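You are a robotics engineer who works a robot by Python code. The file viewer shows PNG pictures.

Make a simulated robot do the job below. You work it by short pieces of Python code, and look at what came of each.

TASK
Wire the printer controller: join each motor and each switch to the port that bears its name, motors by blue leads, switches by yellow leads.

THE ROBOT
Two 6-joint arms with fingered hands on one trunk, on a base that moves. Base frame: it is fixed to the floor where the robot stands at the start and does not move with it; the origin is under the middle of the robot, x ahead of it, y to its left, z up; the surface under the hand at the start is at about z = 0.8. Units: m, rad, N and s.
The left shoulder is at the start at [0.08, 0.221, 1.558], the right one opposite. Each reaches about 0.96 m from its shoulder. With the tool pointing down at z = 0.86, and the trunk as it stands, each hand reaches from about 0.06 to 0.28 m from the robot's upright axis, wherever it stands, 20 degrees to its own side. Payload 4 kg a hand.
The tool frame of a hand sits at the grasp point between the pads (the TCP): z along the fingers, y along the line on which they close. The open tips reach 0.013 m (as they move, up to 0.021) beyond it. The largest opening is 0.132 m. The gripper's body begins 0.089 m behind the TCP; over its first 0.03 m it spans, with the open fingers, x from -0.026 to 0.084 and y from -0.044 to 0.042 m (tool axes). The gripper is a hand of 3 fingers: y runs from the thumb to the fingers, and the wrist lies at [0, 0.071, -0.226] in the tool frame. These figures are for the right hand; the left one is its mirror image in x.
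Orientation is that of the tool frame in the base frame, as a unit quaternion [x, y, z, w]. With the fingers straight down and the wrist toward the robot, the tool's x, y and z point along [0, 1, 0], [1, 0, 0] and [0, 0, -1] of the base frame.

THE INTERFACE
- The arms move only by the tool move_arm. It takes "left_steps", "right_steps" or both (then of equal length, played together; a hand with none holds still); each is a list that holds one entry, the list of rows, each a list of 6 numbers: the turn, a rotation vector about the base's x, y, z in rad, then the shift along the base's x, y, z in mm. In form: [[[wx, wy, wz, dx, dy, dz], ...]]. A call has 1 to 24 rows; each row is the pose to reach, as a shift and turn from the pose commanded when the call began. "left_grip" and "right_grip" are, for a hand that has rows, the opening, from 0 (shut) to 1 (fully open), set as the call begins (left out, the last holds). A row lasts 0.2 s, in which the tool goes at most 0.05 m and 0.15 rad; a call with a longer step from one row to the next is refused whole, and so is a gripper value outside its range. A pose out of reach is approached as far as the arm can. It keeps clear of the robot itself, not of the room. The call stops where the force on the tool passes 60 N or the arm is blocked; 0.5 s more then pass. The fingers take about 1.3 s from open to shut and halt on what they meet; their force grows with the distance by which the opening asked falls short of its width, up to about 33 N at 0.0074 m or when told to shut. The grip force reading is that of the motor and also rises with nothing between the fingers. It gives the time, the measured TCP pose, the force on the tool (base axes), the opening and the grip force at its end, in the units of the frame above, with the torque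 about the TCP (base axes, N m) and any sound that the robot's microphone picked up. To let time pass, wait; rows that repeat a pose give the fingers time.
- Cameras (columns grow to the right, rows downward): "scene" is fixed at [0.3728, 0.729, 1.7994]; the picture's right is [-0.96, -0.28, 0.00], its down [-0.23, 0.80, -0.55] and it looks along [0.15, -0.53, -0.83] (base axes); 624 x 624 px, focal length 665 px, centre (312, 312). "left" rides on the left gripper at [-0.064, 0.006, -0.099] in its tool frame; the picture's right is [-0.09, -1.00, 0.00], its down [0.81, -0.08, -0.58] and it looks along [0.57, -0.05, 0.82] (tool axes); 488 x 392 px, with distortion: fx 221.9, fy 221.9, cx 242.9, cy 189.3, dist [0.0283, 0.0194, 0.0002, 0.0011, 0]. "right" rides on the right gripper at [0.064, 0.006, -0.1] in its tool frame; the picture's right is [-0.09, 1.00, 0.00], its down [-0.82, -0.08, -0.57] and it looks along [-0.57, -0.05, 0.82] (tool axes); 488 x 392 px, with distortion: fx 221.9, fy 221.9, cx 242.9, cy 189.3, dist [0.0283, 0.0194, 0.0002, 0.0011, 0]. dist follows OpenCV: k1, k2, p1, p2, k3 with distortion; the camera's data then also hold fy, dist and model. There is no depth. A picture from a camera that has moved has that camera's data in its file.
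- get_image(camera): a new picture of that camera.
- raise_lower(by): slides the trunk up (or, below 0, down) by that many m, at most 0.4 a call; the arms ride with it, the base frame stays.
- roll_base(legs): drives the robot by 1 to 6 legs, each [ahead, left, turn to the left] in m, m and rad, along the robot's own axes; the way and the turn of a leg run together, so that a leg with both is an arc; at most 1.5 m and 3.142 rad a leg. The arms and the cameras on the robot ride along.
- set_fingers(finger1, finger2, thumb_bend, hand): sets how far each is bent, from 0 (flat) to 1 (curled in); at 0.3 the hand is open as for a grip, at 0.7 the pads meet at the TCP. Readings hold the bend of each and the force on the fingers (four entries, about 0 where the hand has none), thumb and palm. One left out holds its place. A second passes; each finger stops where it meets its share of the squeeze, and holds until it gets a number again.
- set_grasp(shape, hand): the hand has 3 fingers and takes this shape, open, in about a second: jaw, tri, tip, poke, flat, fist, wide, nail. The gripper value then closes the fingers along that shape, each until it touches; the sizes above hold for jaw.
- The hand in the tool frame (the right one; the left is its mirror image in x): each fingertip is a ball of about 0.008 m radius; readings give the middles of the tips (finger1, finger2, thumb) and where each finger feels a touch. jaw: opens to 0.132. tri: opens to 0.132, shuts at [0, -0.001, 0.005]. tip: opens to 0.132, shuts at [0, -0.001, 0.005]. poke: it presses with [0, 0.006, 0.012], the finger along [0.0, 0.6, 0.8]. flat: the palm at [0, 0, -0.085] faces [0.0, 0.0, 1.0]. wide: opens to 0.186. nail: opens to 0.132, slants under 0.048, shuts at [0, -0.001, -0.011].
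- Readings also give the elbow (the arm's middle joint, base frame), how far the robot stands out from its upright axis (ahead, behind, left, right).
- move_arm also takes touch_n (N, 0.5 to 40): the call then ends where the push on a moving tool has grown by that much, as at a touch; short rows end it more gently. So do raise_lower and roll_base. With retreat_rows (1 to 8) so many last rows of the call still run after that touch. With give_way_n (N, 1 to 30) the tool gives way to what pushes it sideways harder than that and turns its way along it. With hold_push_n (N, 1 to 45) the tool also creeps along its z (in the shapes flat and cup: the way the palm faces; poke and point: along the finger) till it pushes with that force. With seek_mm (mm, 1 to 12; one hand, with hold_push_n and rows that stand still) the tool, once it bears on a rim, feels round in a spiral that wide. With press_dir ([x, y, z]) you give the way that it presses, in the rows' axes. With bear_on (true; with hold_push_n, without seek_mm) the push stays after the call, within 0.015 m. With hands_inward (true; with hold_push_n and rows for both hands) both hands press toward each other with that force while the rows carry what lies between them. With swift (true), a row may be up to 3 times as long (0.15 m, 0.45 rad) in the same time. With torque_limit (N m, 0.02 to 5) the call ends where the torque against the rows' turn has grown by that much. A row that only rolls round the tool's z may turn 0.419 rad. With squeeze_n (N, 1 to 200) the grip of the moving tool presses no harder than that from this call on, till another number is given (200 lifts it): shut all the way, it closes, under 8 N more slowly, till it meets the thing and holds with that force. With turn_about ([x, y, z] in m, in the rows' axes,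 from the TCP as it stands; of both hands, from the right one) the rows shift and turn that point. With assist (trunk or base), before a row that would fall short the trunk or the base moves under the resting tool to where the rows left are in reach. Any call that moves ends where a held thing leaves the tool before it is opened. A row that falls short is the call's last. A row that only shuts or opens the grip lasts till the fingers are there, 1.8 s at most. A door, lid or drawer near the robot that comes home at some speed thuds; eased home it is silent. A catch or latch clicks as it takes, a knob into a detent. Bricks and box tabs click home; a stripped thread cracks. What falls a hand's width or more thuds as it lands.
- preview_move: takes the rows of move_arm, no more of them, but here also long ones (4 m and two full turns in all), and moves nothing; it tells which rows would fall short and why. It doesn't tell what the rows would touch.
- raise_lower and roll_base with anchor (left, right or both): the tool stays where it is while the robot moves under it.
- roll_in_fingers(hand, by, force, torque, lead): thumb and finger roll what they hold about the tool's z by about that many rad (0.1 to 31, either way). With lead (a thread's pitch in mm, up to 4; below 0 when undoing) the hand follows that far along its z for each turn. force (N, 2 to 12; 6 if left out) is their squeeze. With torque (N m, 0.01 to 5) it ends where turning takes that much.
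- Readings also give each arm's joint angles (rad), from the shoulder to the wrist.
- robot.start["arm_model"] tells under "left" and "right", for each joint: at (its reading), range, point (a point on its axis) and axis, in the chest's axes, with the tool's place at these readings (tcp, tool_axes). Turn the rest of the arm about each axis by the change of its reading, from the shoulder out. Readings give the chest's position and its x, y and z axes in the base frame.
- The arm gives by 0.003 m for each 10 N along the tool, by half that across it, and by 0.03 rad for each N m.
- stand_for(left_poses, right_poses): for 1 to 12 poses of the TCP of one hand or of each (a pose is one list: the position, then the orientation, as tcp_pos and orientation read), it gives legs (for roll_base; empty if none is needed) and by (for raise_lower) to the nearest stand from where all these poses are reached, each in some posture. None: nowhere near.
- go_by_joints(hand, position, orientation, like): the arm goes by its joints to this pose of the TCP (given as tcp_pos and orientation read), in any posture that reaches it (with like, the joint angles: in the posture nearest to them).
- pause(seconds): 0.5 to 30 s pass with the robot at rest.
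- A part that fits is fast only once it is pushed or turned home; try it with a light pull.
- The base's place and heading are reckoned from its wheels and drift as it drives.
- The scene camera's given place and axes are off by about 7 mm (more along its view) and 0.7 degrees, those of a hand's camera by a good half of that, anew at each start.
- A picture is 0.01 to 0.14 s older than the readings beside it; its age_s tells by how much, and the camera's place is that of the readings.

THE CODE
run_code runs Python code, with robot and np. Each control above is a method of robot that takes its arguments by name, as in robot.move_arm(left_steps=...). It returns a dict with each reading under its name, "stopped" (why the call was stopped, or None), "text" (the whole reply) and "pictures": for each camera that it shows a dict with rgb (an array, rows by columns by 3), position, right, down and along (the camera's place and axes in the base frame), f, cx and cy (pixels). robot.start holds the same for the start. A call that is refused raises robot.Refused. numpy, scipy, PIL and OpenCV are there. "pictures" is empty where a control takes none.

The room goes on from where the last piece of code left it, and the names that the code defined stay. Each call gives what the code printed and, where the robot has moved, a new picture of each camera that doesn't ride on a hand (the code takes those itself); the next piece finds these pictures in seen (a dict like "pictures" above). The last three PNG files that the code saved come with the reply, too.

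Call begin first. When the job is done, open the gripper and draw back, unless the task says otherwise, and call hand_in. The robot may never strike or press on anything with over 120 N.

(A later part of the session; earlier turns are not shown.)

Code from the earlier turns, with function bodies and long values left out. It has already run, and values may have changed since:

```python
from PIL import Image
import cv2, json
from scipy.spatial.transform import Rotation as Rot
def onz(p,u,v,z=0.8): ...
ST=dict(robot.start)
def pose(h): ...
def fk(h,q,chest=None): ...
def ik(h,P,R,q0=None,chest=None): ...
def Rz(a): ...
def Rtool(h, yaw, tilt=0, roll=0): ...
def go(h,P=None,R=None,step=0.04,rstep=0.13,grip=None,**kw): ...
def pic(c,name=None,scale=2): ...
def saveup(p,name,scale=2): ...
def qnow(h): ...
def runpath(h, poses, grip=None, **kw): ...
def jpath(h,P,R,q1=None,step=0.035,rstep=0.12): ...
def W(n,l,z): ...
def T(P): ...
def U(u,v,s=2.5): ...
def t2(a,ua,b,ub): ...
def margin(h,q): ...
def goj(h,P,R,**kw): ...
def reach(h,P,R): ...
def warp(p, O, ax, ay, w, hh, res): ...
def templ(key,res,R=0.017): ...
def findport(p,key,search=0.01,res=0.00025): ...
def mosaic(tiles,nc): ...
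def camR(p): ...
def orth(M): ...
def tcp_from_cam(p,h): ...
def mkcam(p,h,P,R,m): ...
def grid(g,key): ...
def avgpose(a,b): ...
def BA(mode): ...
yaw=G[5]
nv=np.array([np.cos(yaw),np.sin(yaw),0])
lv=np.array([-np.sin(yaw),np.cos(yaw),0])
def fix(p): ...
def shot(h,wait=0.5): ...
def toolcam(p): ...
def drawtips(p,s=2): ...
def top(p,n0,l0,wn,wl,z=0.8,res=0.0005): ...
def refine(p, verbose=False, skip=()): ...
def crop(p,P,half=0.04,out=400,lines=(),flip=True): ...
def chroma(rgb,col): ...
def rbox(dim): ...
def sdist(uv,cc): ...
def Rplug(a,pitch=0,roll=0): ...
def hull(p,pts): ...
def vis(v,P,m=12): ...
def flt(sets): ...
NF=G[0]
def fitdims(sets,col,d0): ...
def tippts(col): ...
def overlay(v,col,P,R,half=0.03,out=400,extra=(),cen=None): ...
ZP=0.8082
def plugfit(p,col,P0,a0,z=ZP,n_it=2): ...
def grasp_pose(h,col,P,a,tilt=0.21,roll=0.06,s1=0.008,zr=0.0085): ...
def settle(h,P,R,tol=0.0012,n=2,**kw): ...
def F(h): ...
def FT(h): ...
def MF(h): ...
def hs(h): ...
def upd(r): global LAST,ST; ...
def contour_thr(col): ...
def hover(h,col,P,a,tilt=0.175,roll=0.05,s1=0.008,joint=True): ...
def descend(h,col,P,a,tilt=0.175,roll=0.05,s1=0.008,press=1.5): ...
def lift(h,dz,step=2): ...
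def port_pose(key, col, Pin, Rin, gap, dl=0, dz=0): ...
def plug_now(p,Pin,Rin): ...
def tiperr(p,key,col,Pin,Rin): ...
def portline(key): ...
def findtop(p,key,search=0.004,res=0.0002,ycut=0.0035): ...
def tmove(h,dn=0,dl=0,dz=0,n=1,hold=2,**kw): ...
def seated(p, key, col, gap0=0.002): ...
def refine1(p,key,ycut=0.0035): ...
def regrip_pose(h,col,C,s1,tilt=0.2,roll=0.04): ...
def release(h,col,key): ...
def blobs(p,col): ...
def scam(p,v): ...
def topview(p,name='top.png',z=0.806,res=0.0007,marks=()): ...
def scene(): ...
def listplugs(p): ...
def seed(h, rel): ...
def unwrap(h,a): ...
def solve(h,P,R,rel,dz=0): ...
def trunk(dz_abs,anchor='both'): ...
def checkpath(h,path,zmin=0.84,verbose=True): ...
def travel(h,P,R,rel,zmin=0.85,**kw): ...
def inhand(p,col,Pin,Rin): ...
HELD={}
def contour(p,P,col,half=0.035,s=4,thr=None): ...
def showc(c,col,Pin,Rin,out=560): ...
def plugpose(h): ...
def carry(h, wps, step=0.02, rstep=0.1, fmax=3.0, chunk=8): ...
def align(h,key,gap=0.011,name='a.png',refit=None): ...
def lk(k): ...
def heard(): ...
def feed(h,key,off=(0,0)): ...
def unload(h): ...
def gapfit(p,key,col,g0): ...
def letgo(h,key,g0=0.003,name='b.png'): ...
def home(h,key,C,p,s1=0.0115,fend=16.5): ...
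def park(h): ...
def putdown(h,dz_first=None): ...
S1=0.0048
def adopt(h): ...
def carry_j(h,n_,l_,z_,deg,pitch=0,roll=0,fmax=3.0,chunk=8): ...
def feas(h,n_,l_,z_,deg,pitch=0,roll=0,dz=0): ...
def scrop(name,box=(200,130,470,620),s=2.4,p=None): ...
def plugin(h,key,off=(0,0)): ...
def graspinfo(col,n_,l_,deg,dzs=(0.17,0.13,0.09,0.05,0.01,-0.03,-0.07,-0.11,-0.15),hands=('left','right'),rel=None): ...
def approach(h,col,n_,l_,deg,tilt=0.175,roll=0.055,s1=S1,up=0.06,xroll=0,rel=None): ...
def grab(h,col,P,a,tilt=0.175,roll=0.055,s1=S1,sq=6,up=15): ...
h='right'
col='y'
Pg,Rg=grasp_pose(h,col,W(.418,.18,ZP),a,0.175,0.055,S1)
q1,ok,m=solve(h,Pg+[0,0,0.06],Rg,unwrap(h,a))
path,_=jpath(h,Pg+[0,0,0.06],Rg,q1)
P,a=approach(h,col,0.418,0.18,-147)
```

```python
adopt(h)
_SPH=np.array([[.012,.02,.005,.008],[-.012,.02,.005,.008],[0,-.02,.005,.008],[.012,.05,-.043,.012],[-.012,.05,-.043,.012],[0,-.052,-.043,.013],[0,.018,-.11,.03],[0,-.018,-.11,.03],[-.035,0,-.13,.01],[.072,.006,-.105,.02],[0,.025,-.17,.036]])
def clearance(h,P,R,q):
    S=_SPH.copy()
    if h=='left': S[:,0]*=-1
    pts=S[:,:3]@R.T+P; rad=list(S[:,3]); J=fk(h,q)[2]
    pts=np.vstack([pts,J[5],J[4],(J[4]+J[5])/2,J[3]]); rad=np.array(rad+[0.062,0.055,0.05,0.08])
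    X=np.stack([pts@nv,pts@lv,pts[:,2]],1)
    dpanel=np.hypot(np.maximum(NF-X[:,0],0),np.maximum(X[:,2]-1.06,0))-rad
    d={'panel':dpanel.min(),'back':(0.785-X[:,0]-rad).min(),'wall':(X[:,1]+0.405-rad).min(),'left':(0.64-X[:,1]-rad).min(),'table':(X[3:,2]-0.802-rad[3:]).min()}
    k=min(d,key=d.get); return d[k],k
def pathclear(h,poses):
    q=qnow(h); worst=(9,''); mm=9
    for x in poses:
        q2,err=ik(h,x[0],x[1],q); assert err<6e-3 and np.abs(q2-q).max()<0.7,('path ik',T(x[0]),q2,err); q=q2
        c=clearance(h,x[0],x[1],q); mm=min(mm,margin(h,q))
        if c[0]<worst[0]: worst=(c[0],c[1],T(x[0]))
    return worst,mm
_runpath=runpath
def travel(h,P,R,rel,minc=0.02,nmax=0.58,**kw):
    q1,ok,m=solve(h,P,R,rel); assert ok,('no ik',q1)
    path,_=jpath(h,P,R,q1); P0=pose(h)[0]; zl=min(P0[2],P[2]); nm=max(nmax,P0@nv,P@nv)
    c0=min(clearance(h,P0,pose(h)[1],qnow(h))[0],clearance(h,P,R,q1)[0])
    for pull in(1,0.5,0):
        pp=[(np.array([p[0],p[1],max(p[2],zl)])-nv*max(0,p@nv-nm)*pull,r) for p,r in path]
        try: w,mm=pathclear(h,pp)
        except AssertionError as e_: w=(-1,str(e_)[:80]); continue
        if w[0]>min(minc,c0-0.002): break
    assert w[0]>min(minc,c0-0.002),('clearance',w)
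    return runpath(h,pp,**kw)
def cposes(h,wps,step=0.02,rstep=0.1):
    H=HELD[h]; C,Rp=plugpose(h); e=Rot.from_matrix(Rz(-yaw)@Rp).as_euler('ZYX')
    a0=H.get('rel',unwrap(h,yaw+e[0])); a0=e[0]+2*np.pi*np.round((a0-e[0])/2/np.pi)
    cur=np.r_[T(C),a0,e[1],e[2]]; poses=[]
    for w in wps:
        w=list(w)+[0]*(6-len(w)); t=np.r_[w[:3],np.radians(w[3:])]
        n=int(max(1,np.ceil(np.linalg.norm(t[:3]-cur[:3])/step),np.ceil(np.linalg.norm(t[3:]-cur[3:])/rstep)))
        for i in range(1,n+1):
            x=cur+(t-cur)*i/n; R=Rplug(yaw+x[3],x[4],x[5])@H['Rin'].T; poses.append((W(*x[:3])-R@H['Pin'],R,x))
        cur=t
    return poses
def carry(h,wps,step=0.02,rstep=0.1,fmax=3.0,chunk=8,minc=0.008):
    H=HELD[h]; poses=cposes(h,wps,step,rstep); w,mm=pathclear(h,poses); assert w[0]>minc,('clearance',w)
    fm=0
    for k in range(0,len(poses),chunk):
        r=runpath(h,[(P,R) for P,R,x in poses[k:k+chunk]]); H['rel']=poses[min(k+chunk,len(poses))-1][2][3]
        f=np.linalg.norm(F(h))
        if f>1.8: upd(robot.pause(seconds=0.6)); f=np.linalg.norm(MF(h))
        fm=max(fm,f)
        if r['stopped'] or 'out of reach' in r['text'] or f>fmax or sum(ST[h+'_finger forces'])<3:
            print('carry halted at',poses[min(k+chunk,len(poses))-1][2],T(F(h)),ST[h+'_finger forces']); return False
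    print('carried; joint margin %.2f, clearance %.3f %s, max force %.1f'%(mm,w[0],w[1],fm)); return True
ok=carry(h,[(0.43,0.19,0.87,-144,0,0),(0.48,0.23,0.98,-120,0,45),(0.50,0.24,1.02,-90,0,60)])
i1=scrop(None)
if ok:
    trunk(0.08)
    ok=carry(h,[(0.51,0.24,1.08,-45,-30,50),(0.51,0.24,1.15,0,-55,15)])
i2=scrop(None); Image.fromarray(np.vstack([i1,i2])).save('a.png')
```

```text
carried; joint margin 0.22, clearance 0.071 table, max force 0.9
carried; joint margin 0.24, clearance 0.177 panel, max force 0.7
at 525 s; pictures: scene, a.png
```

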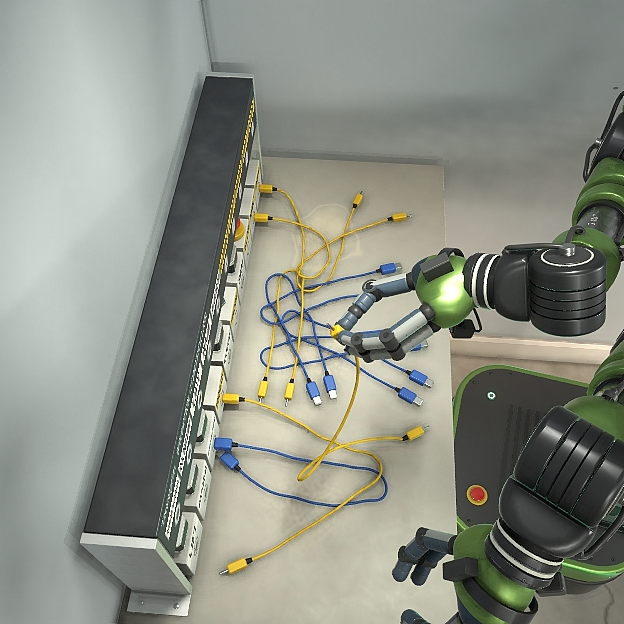

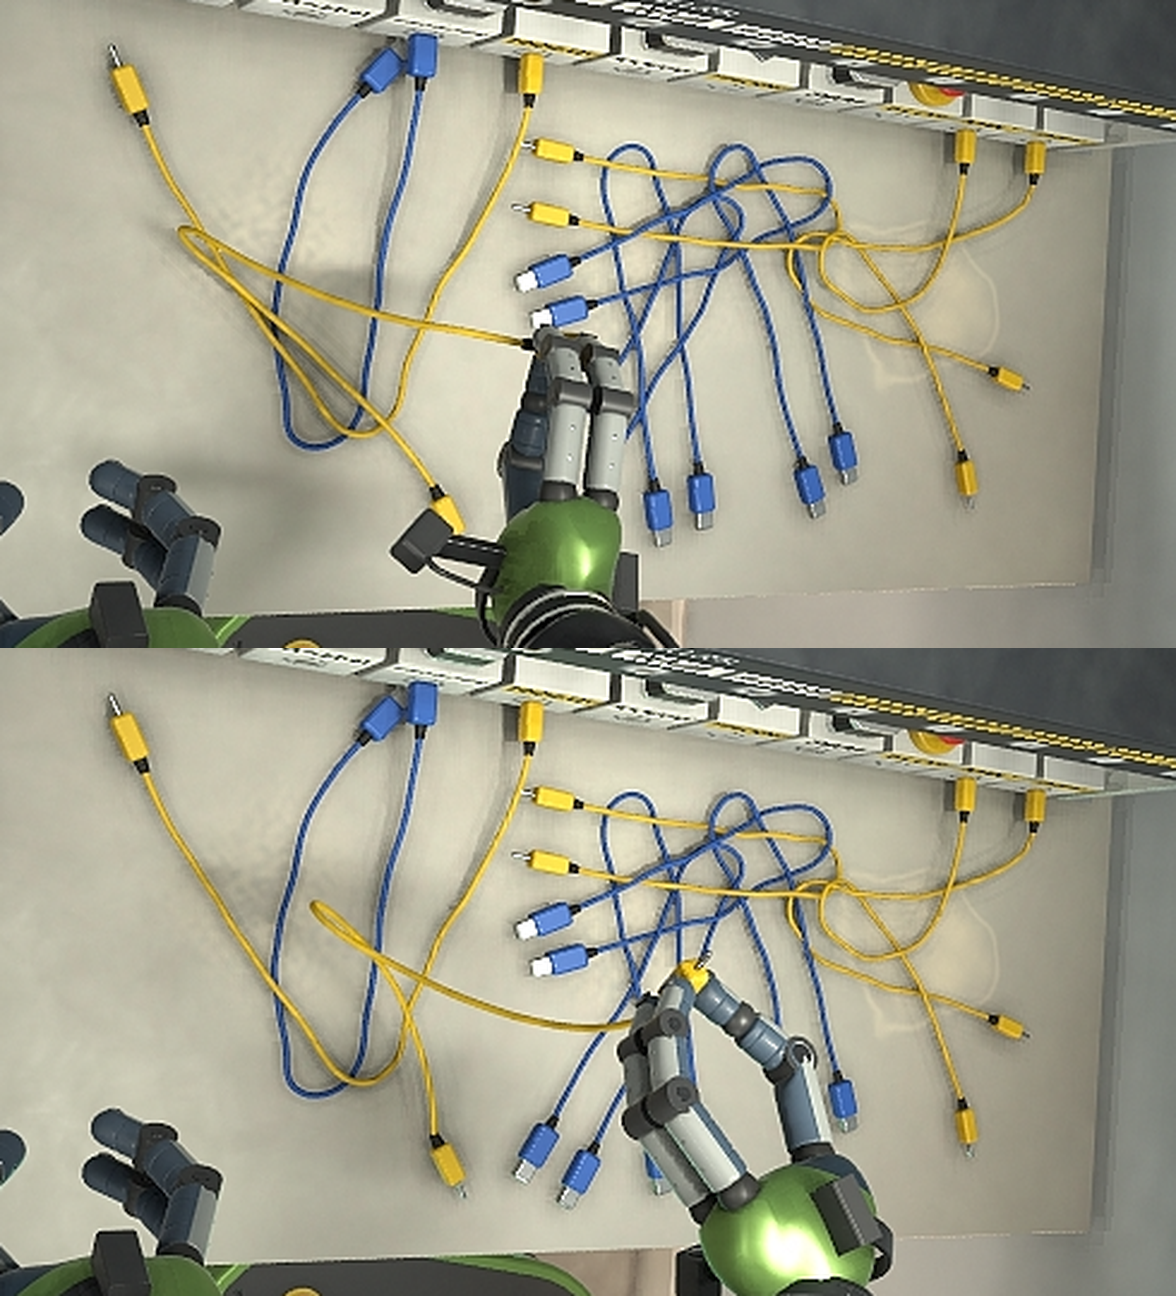

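```python
trunk(0.17)
print([feas(h,0.47,0.2,z_,5,-68,0) for z_ in(1.2,1.3,1.36)],[feas(h,0.46,-0.14,z_,0,-75,0) for z_ in(1.15,1.2,1.3,1.36)])
ok=carry(h,[(0.48,0.21,1.22,5,-68,0),(0.46,0.2,1.34,5,-70,0)],step=0.012)
upd(robot.pause(seconds=1))
Image.fromarray(pic('scene')['rgb']).resize((936,936),Image.LANCZOS).save('a.png')
p=shot('right'); saveup(p,'b.png')
```

```text
[np.float64(0.26), np.float64(0.23), np.float64(0.22)] [np.float64(0.65), np.float64(0.5), np.float64(0.23), np.float64(0.1)]
carried; joint margin 0.22, clearance 0.206 panel, max force 1.6
at 535 s; pictures: scene, a.png, b.png
```

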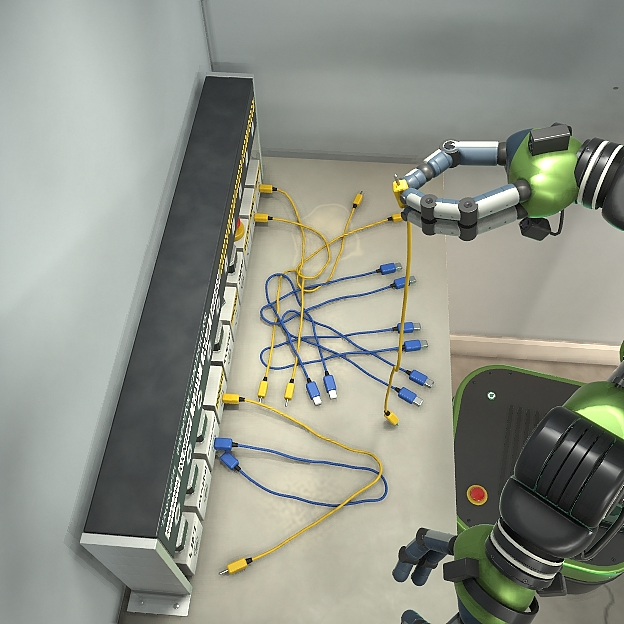

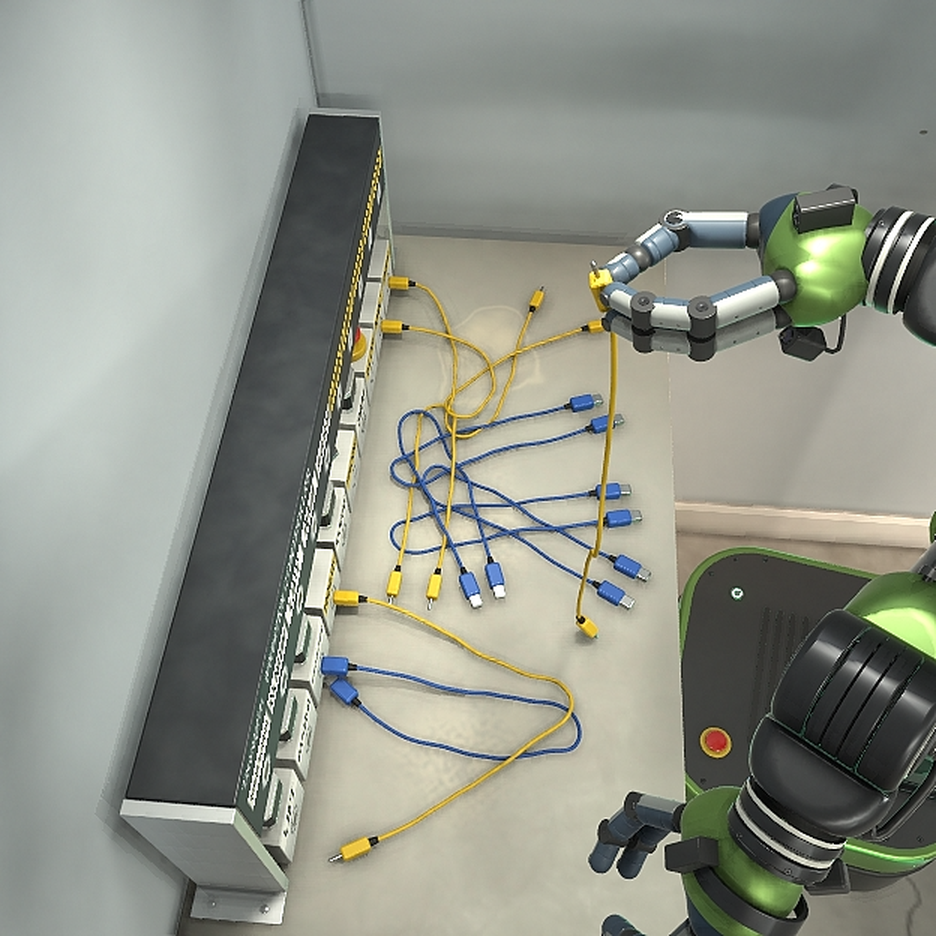

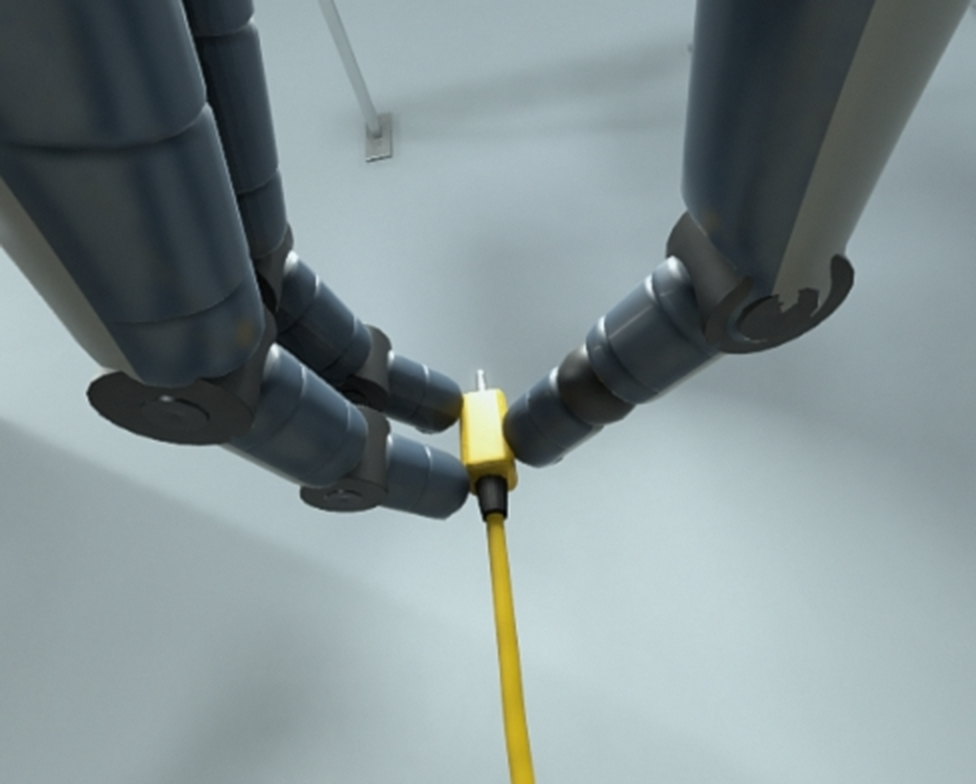

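```python
print(T(onz(scene(),391,419,0.83)),T(onz(scene(),391,419,0.86)))
for n_,l_,z_ in[(0.38,-0.3,1.32),(0.38,-0.18,1.32),(0.42,-0.32,1.32),(0.38,-0.05,1.32)]:
    out=[]
    for d in(-90,-45,0,45,80):
        for p_ in(-85,-60,-30):
            for r_ in(-40,0,40):
                m=feas(h,n_,l_,z_,d,p_,r_)
                if m is not None and m>0.05: out.append((d,p_,r_,float(m)))
    print(n_,l_,z_,out)
```

```text
[0.4252 0.1922 0.83  ] [0.4278 0.2059 0.86  ]
0.38 -0.3 1.32 [(-45, -85, 0, 0.08), (-45, -85, 40, 0.09), (0, -85, -40, 0.18), (0, -85, 0, 0.08), (0, -85, 40, 0.25), (0, -60, -40, 0.15), (0, -30, -40, 0.1), (45, -85, -40, 0.1), (45, -85, 0, 0.26), (45, -85, 40, 0.34), (45, -60, 0, 0.06), (45, -60, 40, 0.14), (80, -85, -40, 0.16), (80, -85, 0, 0.29), (80, -60, 0, 0.26)]
0.38 -0.18 1.32 [(-45, -85, 40, 0.17), (0, -85, 0, 0.13), (0, -85, 40, 0.12), (45, -85, -40, 0.13), (45, -85, 0, 0.14), (45, -85, 40, 0.34), (45, -60, 40, 0.31), (80, -85, 0, 0.28), (80, -85, 40, 0.17), (80, -60, 0, 0.22)]
0.42 -0.32 1.32 [(-90, -85, 40, 0.11), (-45, -85, 0, 0.2), (-45, -85, 40, 0.14), (-45, -60, 0, 0.06), (0, -85, -40, 0.32), (0, -85, 0, 0.13), (0, -85, 40, 0.33), (0, -60, -40, 0.21), (0, -60, 40, 0.15), (0, -30, -40, 0.17), (45, -85, -40, 0.16), (45, -85, 0, 0.3), (45, -85, 40, 0.3), (45, -60, 0, 0.17), (45, -60, 40, 0.18), (80, -85, -40, 0.21), (80, -85, 0, 0.26), (80, -60, -40, 0.09), (80, -60, 0, 0.28), (80, -30, 0, 0.08)]
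0.38 -0.05 1.32 [(-45, -85, 40, 0.17), (0, -85, 0, 0.27), (0, -85, 40, 0.13), (0, -60, 0, 0.11), (45, -85, -40, 0.31), (45, -85, 0, 0.13), (45, -85, 40, 0.36), (45, -60, -40, 0.16), (45, -60, 40, 0.18), (45, -30, -40, 0.12), (80, -85, -40, 0.15), (80, -85, 0, 0.3), (80, -85, 40, 0.32), (80, -60, 0, 0.1), (80, -60, 40, 0.23)]
at 535 s; pictures: none, as the robot has not moved
```

```python
wps=[(0.46,0.2,1.36,10,-72,0),(0.45,-0.05,1.36,15,-78,0),(0.425,-0.30,1.35,25,-80,0)]
print(pathclear(h,cposes(h,wps)))
ok=carry(h,wps,step=0.015,chunk=24); upd(robot.pause(seconds=2))
i1=scrop(None,box=(200,60,470,620),s=2)
if ok: ok=carry(h,[(0.43,-0.30,1.27,25,-78,0),(0.48,-0.27,1.19,20,-65,0)],step=0.012)
i2=scrop(None,box=(200,60,470,620),s=2); Image.fromarray(np.vstack([i1,i2])).save('a.png')
```

```text
Traceback (most recent call last):
  File "code61", line 3, in <module>
    print(pathclear(h,cposes(h,wps)))
          ~~~~~~~~~^^^^^^^^^^^^^^^^^
  File "code58", line 16, in pathclear
    q2,err=ik(h,x[0],x[1],q); assert err<6e-3 and np.abs(q2-q).max()<0.7,('path ik',T(x[0]),q2,err); q=q2
                                     ^^^^^^^^^^^^^^^^^^^^^^^^^^^^^^^^^^^
AssertionError: ('path ik', array([ 0.4287, -0.1875,  1.353 ]), array([-0.2913, -0.5534,  0.    ,  2.5656, -0.7437, -0.5757, -0.9234]), np.float64(0.011699752498162191))
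at 535 s; pictures: none, as the robot has not moved
```

```python
wps=[(0.46,0.2,1.36,10,-72,0),(0.48,-0.05,1.35,20,-80,5),(0.47,-0.2,1.34,30,-82,10),(0.425,-0.30,1.33,40,-82,10)]
print(pathclear(h,cposes(h,wps)))
ok=carry(h,wps,step=0.015,chunk=24); upd(robot.pause(seconds=2))
i1=scrop(None,box=(200,60,470,620),s=2)
if ok: ok=carry(h,[(0.43,-0.30,1.27,35,-78,5),(0.48,-0.27,1.19,20,-65,0)],step=0.012)
i2=scrop(None,box=(200,60,470,620),s=2); Image.fromarray(np.vstack([i1,i2])).save('a.png')
```

```text
((np.float64(-0.10285424421698319), 'wall', array([ 0.4196, -0.3063,  1.3279])), np.float64(0.12762256389007653))
Traceback (most recent call last):
  File "code62", line 4, in <module>
    ok=carry(h,wps,step=0.015,chunk=24); upd(robot.pause(seconds=2))
  File "code58", line 44, in carry
    H=HELD[h]; poses=cposes(h,wps,step,rstep); w,mm=pathclear(h,poses); assert w[0]>minc,('clearance',w)
                                                                               ^^^^^^^^^
AssertionError: ('clearance', (np.float64(-0.10285424434565599), 'wall', array([ 0.4196, -0.3063,  1.3279])))
at 535 s; pictures: none, as the robot has not moved
```

```python
res=[]
for d in(-45,-25,0):
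  for p_ in(-84,-70):
    for r_ in(-30,0,30):
        wps=[(0.46,0.2,1.36,5,-72,0),(0.49,-0.05,1.34,d/3,-80,r_/3),(0.48,-0.2,1.33,d*.7,p_,r_*.7),(0.43,-0.295,1.325,d,p_,r_)]
        try:
            w,mm=pathclear(h,cposes(h,wps,0.03,0.15)); print(d,p_,r_,round(w[0],3),w[1],round(mm,2))
        except AssertionError as e_: pass
```

```text
-45 -84 0 0.081 wall 0.15
-45 -84 30 0.047 wall 0.17
-45 -70 0 0.09 wall 0.08
-45 -70 30 0.057 wall 0.03
-25 -84 -30 0.092 wall 0.02
-25 -84 0 0.049 wall 0.23
-25 -84 30 0.039 wall 0.11
-25 -70 -30 0.092 wall 0.01
-25 -70 0 0.06 wall 0.1
0 -84 -30 0.053 wall 0.23
0 -84 0 0.042 wall 0.12
0 -84 30 -0.021 wall 0.17
0 -70 -30 0.06 wall 0.18
0 -70 30 -0.021 wall 0.03
at 535 s; pictures: none, as the robot has not moved
```

```python
d,p_,r_=-35,-82,0
wps=[(0.46,0.2,1.36,5,-72,0),(0.49,-0.05,1.35,d/3,-80,0),(0.48,-0.2,1.34,d*.7,p_,0),(0.42,-0.295,1.33,d,p_,r_)]
ok=carry(h,wps,step=0.015,chunk=24); upd(robot.pause(seconds=2))
i1=scrop(None,box=(200,60,470,620),s=2)
if ok: ok=carry(h,[(0.42,-0.295,1.28,d,-80,0),(0.47,-0.27,1.19,-25,-65,0)],step=0.012)
i2=scrop(None,box=(200,60,470,620),s=2); Image.fromarray(np.vstack([i1,i2])).save('a.png')
```

```text
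['right hand out of reach, approached as far as the arm can: row 2 (row 2: the arm would meet the other arm; short by 0.006 m and 0.017 rad)']
carry halted at [ 0.4855 -0.1182  1.3455 -0.3054 -1.4121  0.    ] [-0.7442 -0.162   0.4   ] [3.4, 2.8, 0.0, 0.1, 6.2, 0.0]
at 539 s; pictures: scene, a.png
```

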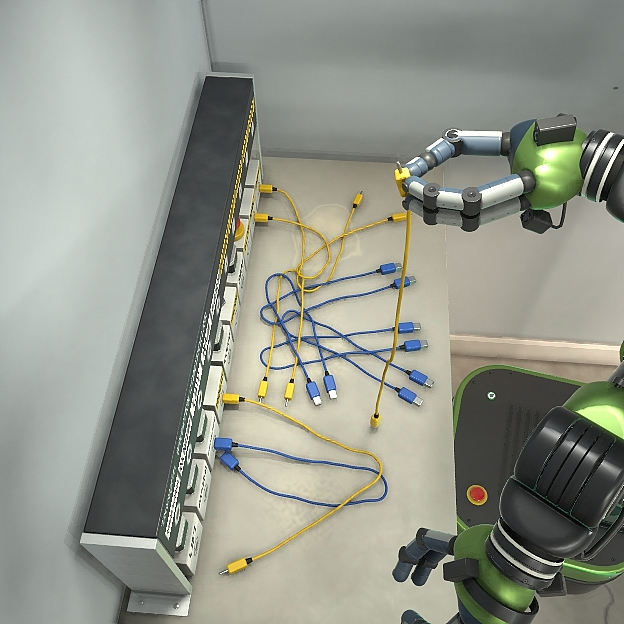

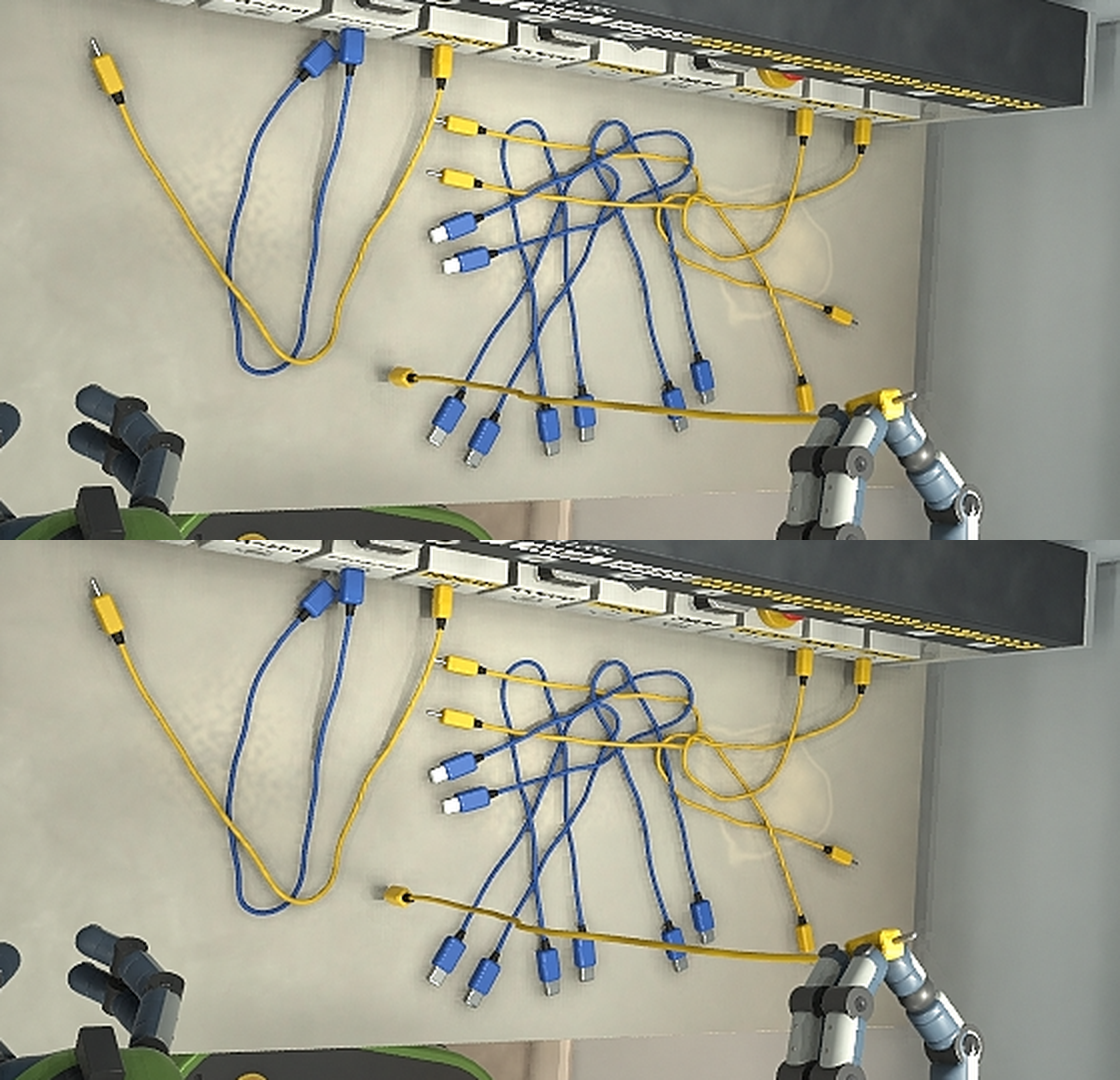

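```python
HELD[h]['rel']=0.1
wps=[(0.47,0.17,1.345,10,-70,0),(0.48,0.12,1.36,8,-74,0),(0.49,-0.05,1.355,d/3,-80,0),(0.48,-0.2,1.345,d*.7,p_,0),(0.42,-0.295,1.335,d,p_,r_)]
ok=carry(h,wps,step=0.015,chunk=24); upd(robot.pause(seconds=2))
i1=scrop(None,box=(200,60,470,620),s=2)
if ok: ok=carry(h,[(0.42,-0.295,1.28,d,-80,0),(0.47,-0.27,1.19,-25,-65,0)],step=0.012)
i2=scrop(None,box=(200,60,470,620),s=2); Image.fromarray(np.vstack([i1,i2])).save('a.png')
```

```text
carried; joint margin 0.25, clearance 0.059 wall, max force 0.9
carried; joint margin 0.28, clearance 0.053 wall, max force 1.0
at 555 s; pictures: scene, a.png
```

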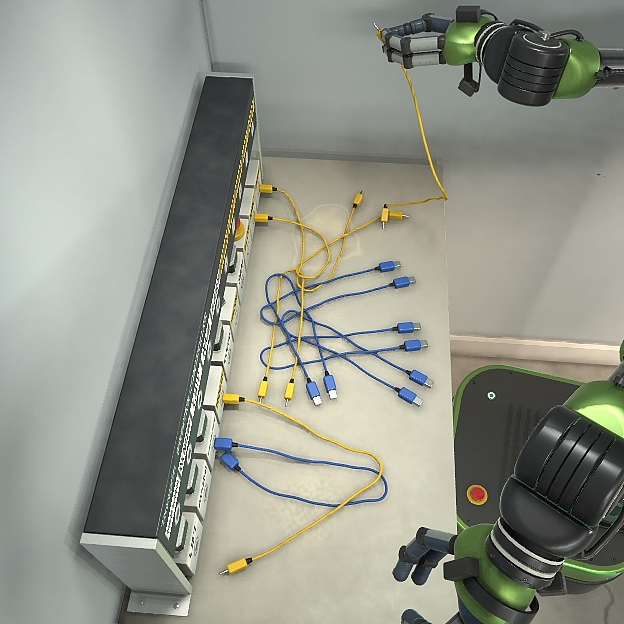

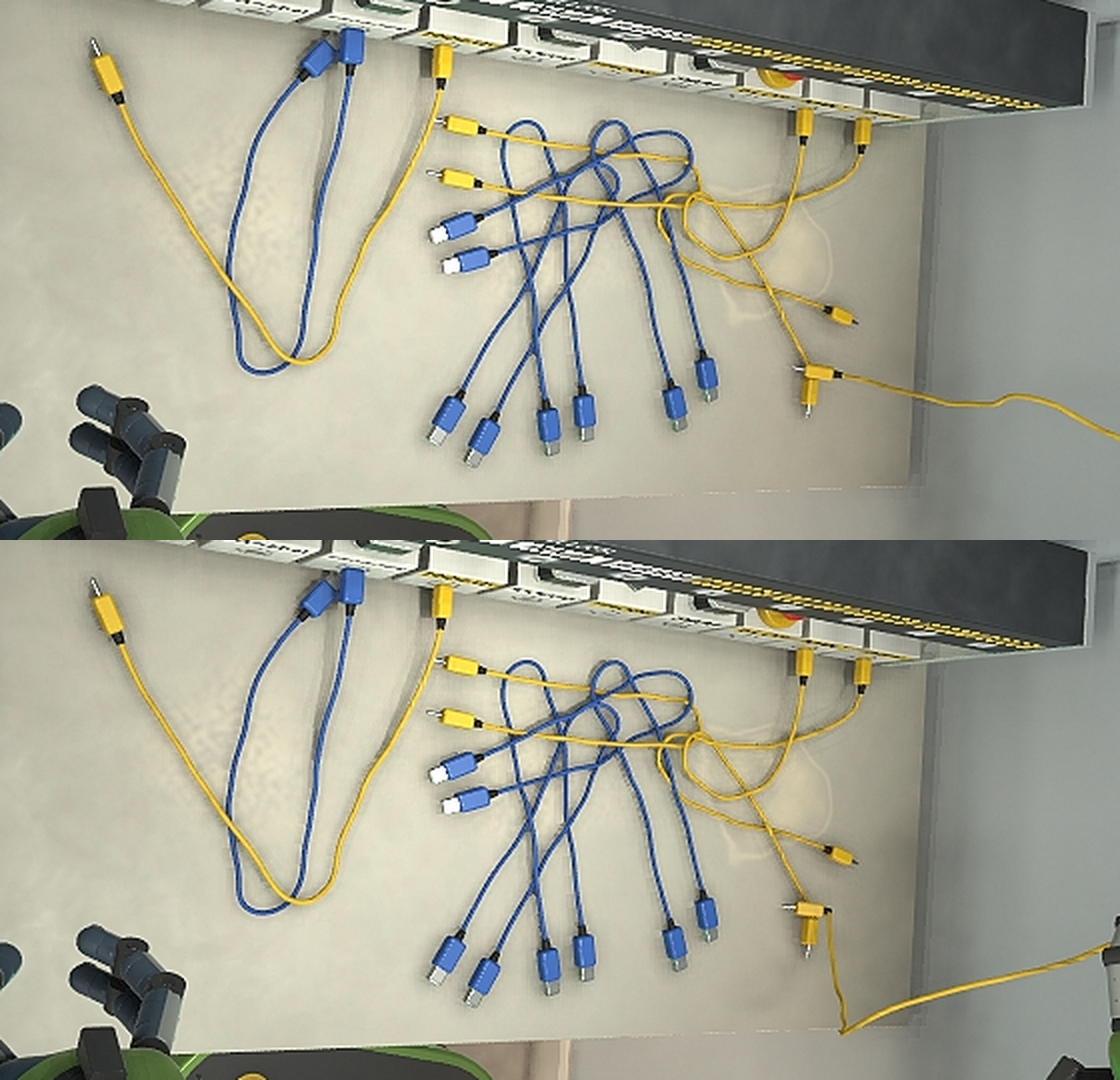

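```python
wps=[(0.45,-0.285,1.30,-35,-80,0),(0.45,-0.295,1.385,-38,-84,0),(0.425,-0.315,1.385,-42,-84,0)]
print(pathclear(h,cposes(h,wps)))
ok=carry(h,wps,step=0.012,chunk=24); upd(robot.pause(seconds=3))
sc=scene(); scrop('a.png',box=(300,100,470,300),s=5,p=sc)
for u,v in blobs(sc,'y'):
    if v<260 and u>330: print(u,v,[T(onz(sc,u,v,z)).round(3) for z in(0.81,0.86)])
```

```text
((np.float64(0.06626767737509272), 'wall', array([ 0.4599, -0.2685,  1.2092])), np.float64(0.225772435633107))
carried; joint margin 0.23, clearance 0.066 wall, max force 1.3
409.1027568922306 176.27619047619046 [array([ 0.396, -0.361,  0.81 ]), array([ 0.402, -0.311,  0.86 ])]
357.67262791852954 198.50919026328862 [array([ 0.499, -0.291,  0.81 ]), array([ 0.499, -0.245,  0.86 ])]
394.8533755274261 214.32630098452884 [array([ 0.424, -0.255,  0.81 ]), array([ 0.428, -0.21 ,  0.86 ])]
at 564 s; pictures: scene, a.png
```

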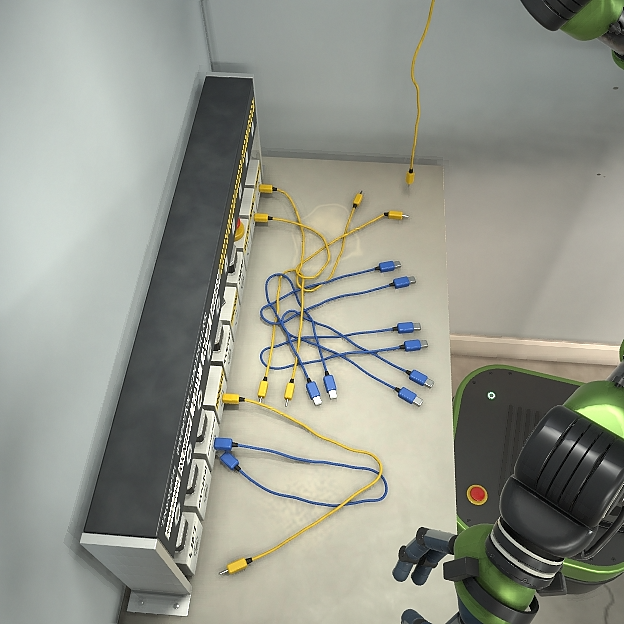

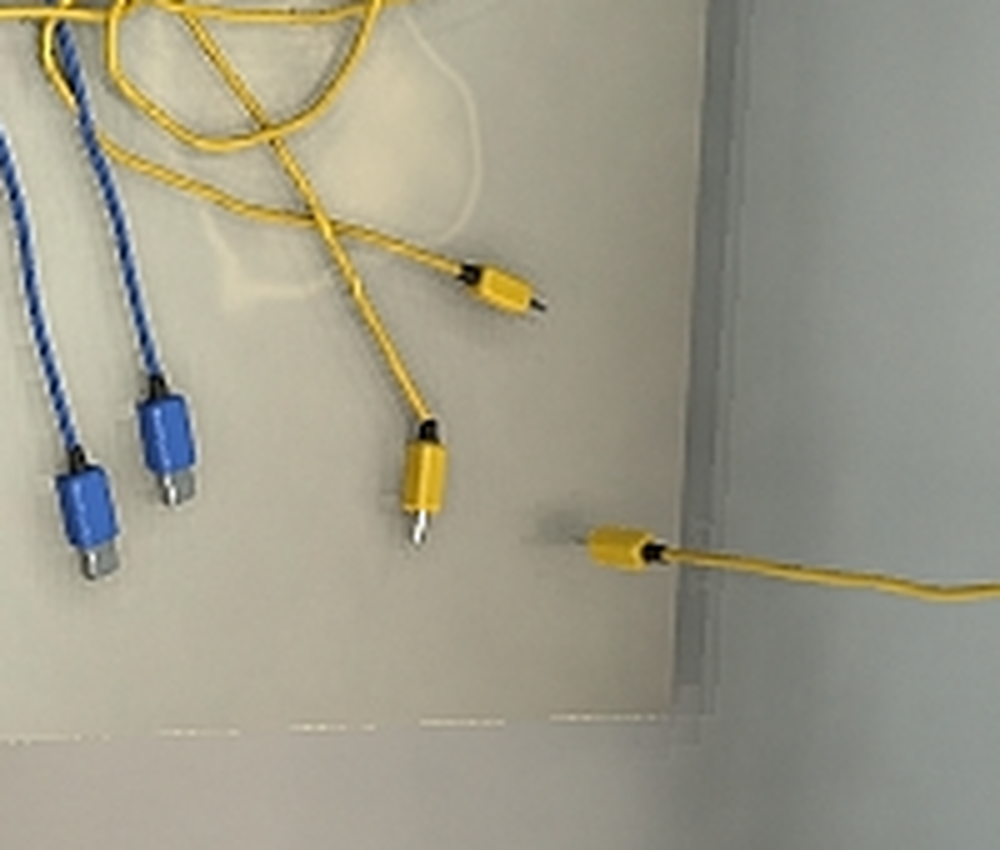

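```python
wps=[(0.425,-0.315,1.36,-42,-84,0),(0.50,-0.295,1.31,-35,-78,0),(0.57,-0.22,1.20,-20,-60,0)]
ok=carry(h,wps,step=0.012,chunk=12)
i1=scrop(None,box=(200,60,470,420),s=2.2)
if ok: ok=carry(h,[(0.60,-0.16,1.05,0,-30,0)],step=0.015)
i2=scrop(None,box=(200,60,470,420),s=2.2)
if ok:
    trunk(0.05)
    ok=carry(h,[(0.61,lk(7),0.93,0,-8,0)],step=0.015)
    trunk(-0.07)
i3=scrop(None,box=(200,60,470,420),s=2.2); Image.fromarray(mosaic([i1,i2,i3],2)).save('a.png')
```

```text
carried; joint margin 0.24, clearance 0.068 wall, max force 1.1
carried; joint margin 0.53, clearance 0.085 panel, max force 0.7
carried; joint margin 0.37, clearance 0.072 panel, max force 0.9
at 581 s; pictures: scene, a.png
```

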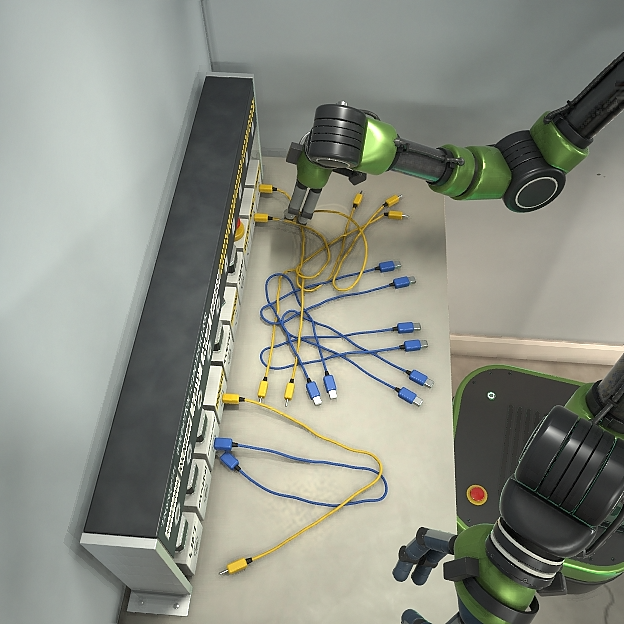

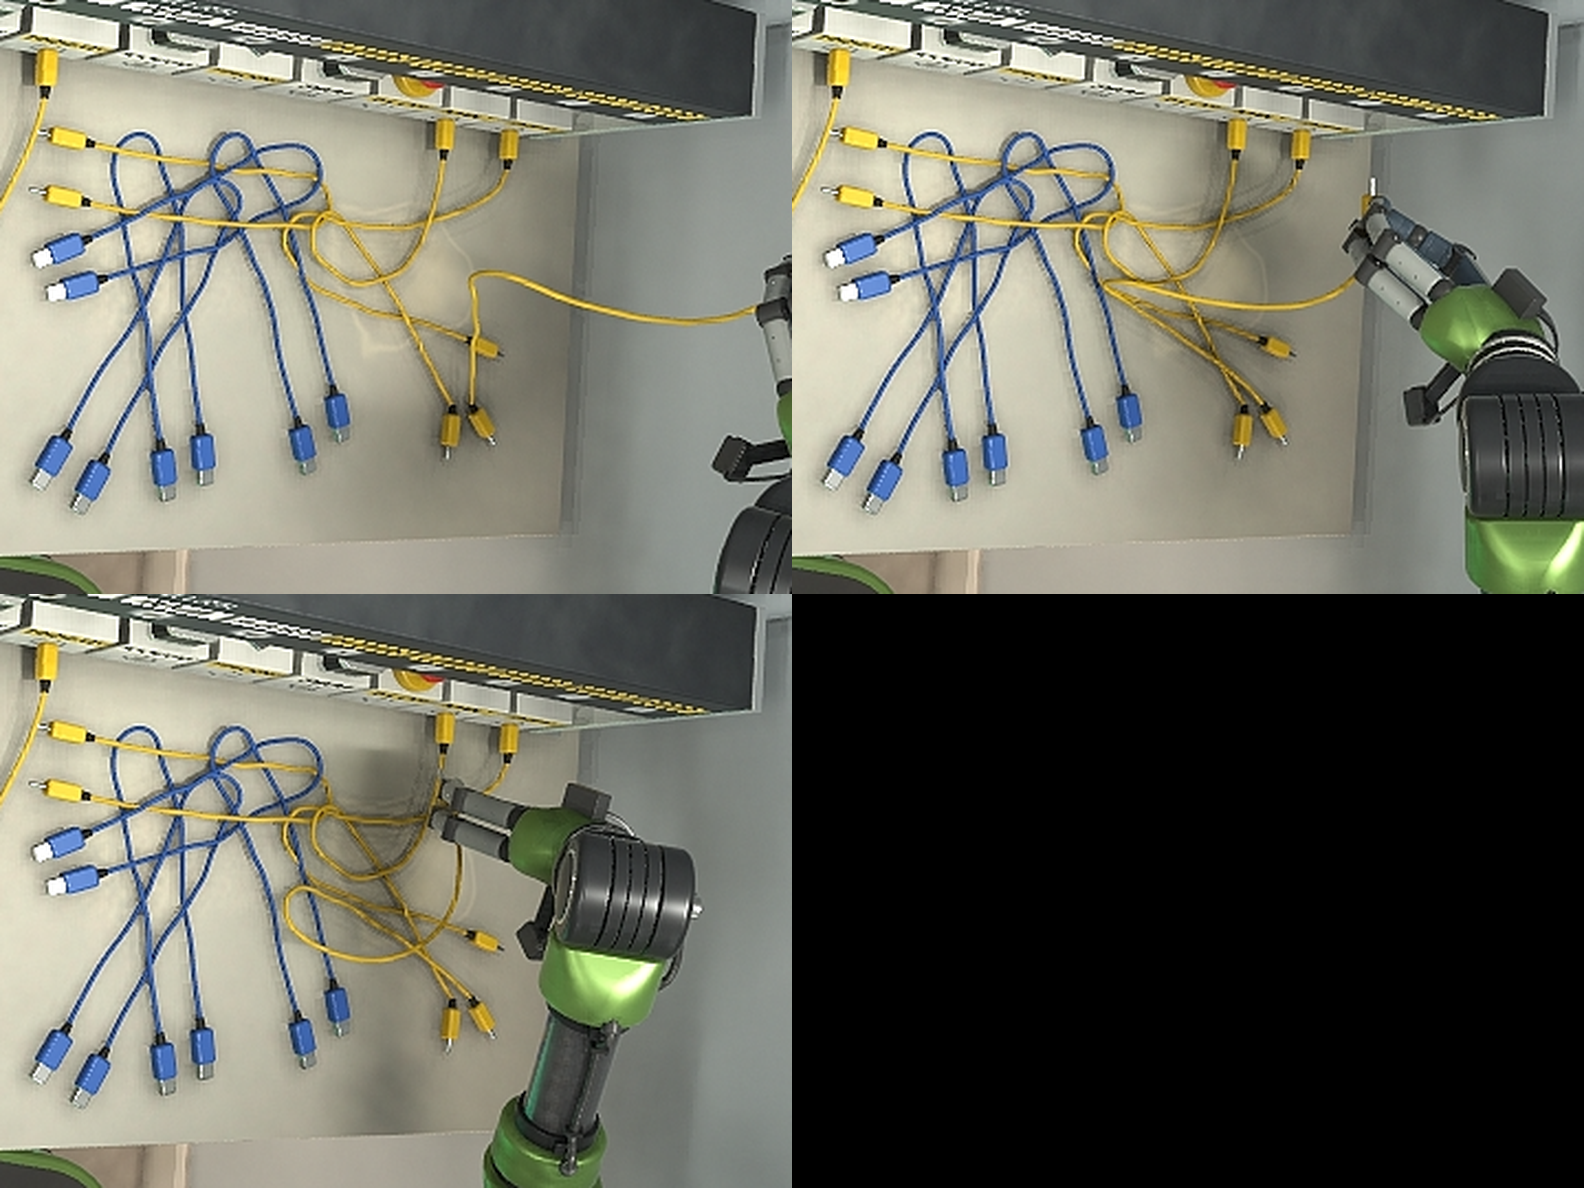

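```python
key=('D',7)
ok=carry(h,[(0.635,lk(7),0.86,0),(0.638,lk(7),0.838,0)])
if ok:
    p=align(h,key)
    if plugin(h,key):
        go(h,W(0.60,lk(7),0.93),step=0.02); trunk(0.05); park(h)
        sc=scene(); topview(sc); listplugs(sc)
```

```text
carried; joint margin 0.15, clearance 0.041 panel, max force 0.8
in-hand fit [ -0.37  -3.77 -18.55   1.56] at pick [-0.    0.    0.    0.34]
tip [-13.1676 -12.4013  -0.2147] [-18.237    0.258    0.1009] 0.8262611 [0.     0.0007 0.0002]
tip [-7.3  1.1 -0. ] [-0.1 -0.6 -0.2] 0.61904776
tip [-5.6 -0.1 -1.2] 0.65245163
deep -1:-0.4 0:-0.4 1:0.6 2:0.1 3:0.1 4:-0.1 5:-0.1 6:0.3 7:-0.0 8:0.1 9:0.2 10:-0.1 11:1.3 12:1.1 13:1.9 tcp n 0.6798 [10.8, 0.0, 0.0, 0.0, 9.7, 0.0]
port not found 0.4965523
gap,lat [15.3 -2.9] 3.62 None
check by eye
at 604 s; pictures: scene, a.png, b.png
```

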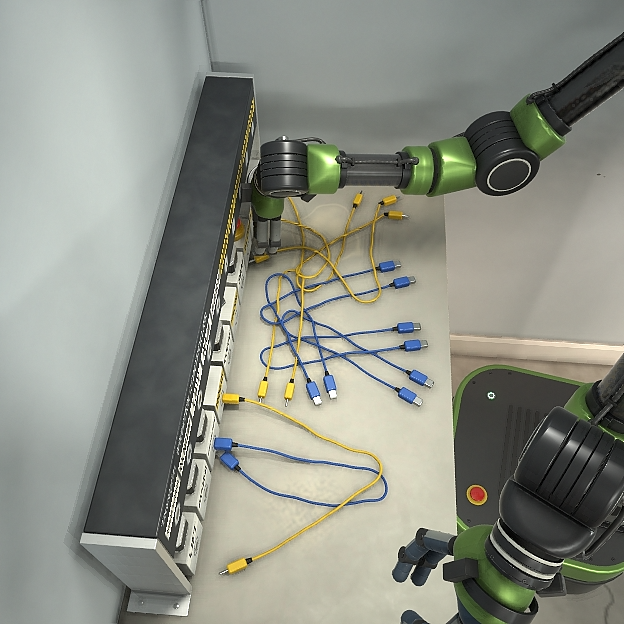

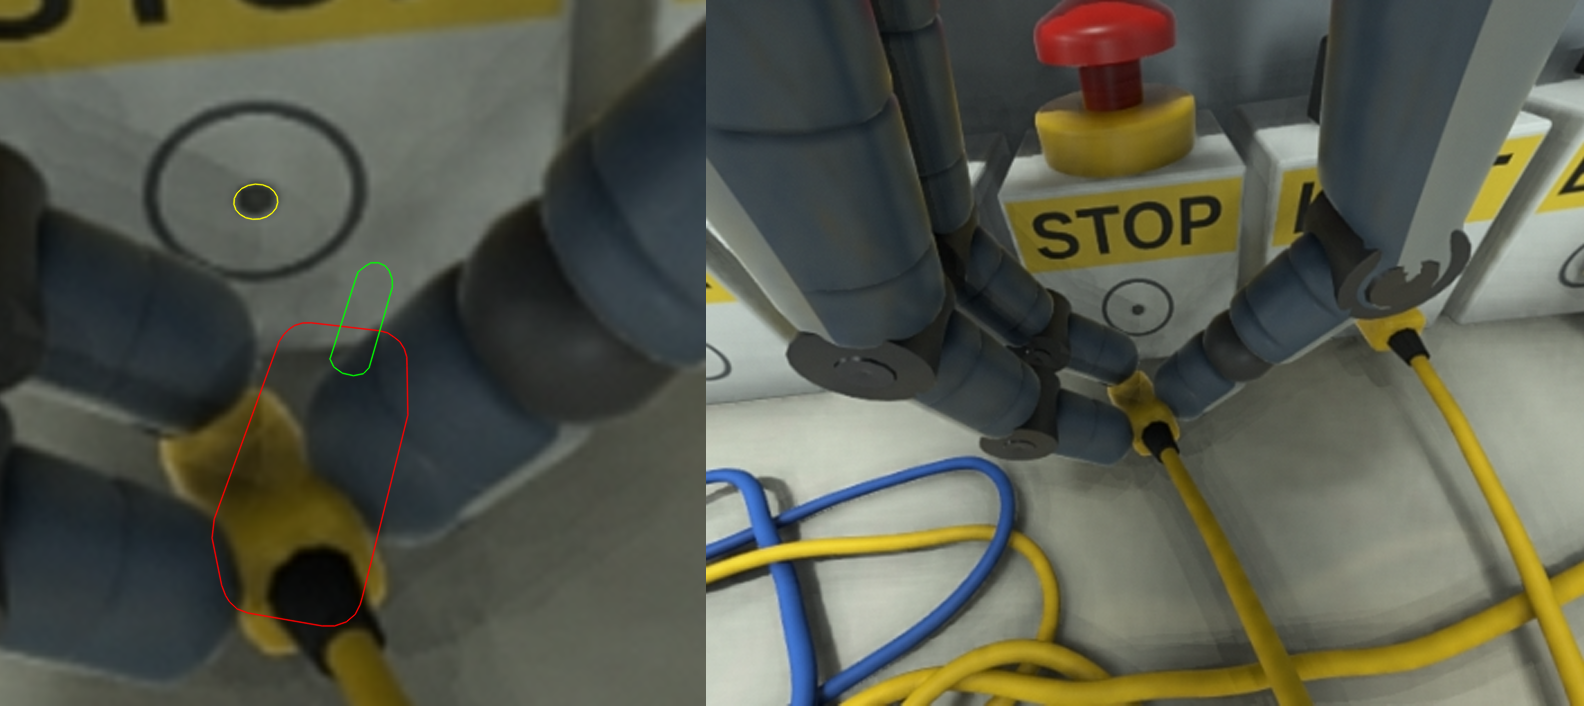

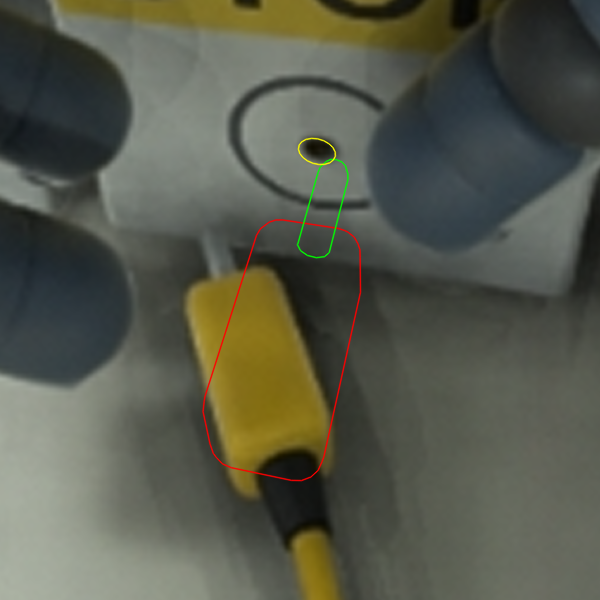

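```python
_align=align
def align(h,key,gap=0.011,name='a.png',refit=None):
    H=HELD[h]; col=H['col']
    p=shot(h); x=inhand(p,col,H['Pin'],H['Rin'])[1]; x0=inhand(H['ref'],col,H['Pin'],H['Rin'])[1]
    dx=x-x0
    if x[3]>0.6 or np.hypot(dx[0],dx[1])>1.5 or abs(dx[2])>4.5:
        print('PLUG MOVED IN HAND',x,x0,ST[h+'_finger forces'],LAST.get(h+'_touch'))
        Image.fromarray(np.hstack([overlay(toolcam(v),col,H['Pin'],H['Rin'],out=600,half=0.035) for v in(H['ref'],p)])).save(name); return None
    return _align(h,key,gap,name,refit)
go(h,W(0.645,-0.125,0.855),Rtool(h,yaw,0.2,0.05),step=0.01)
p=shot(h); P,a,e=plugfit(p,'y',W(0.67,-0.118,ZP),yaw+0.5); print(T(P),np.degrees(a-yaw),e)
im=cv2.resize(p['rgb'][::-1,::-1],None,fx=1.8,fy=1.8,interpolation=cv2.INTER_CUBIC)
Image.fromarray(np.hstack([overlay(p,col,P,Rplug(a),out=im.shape[0],half=0.04),im])).save('a.png')
```

```text
[ 0.6733 -0.1338  0.8082] 31.151505172735128 0.15583506341788578
at 606 s; pictures: scene, a.png
```

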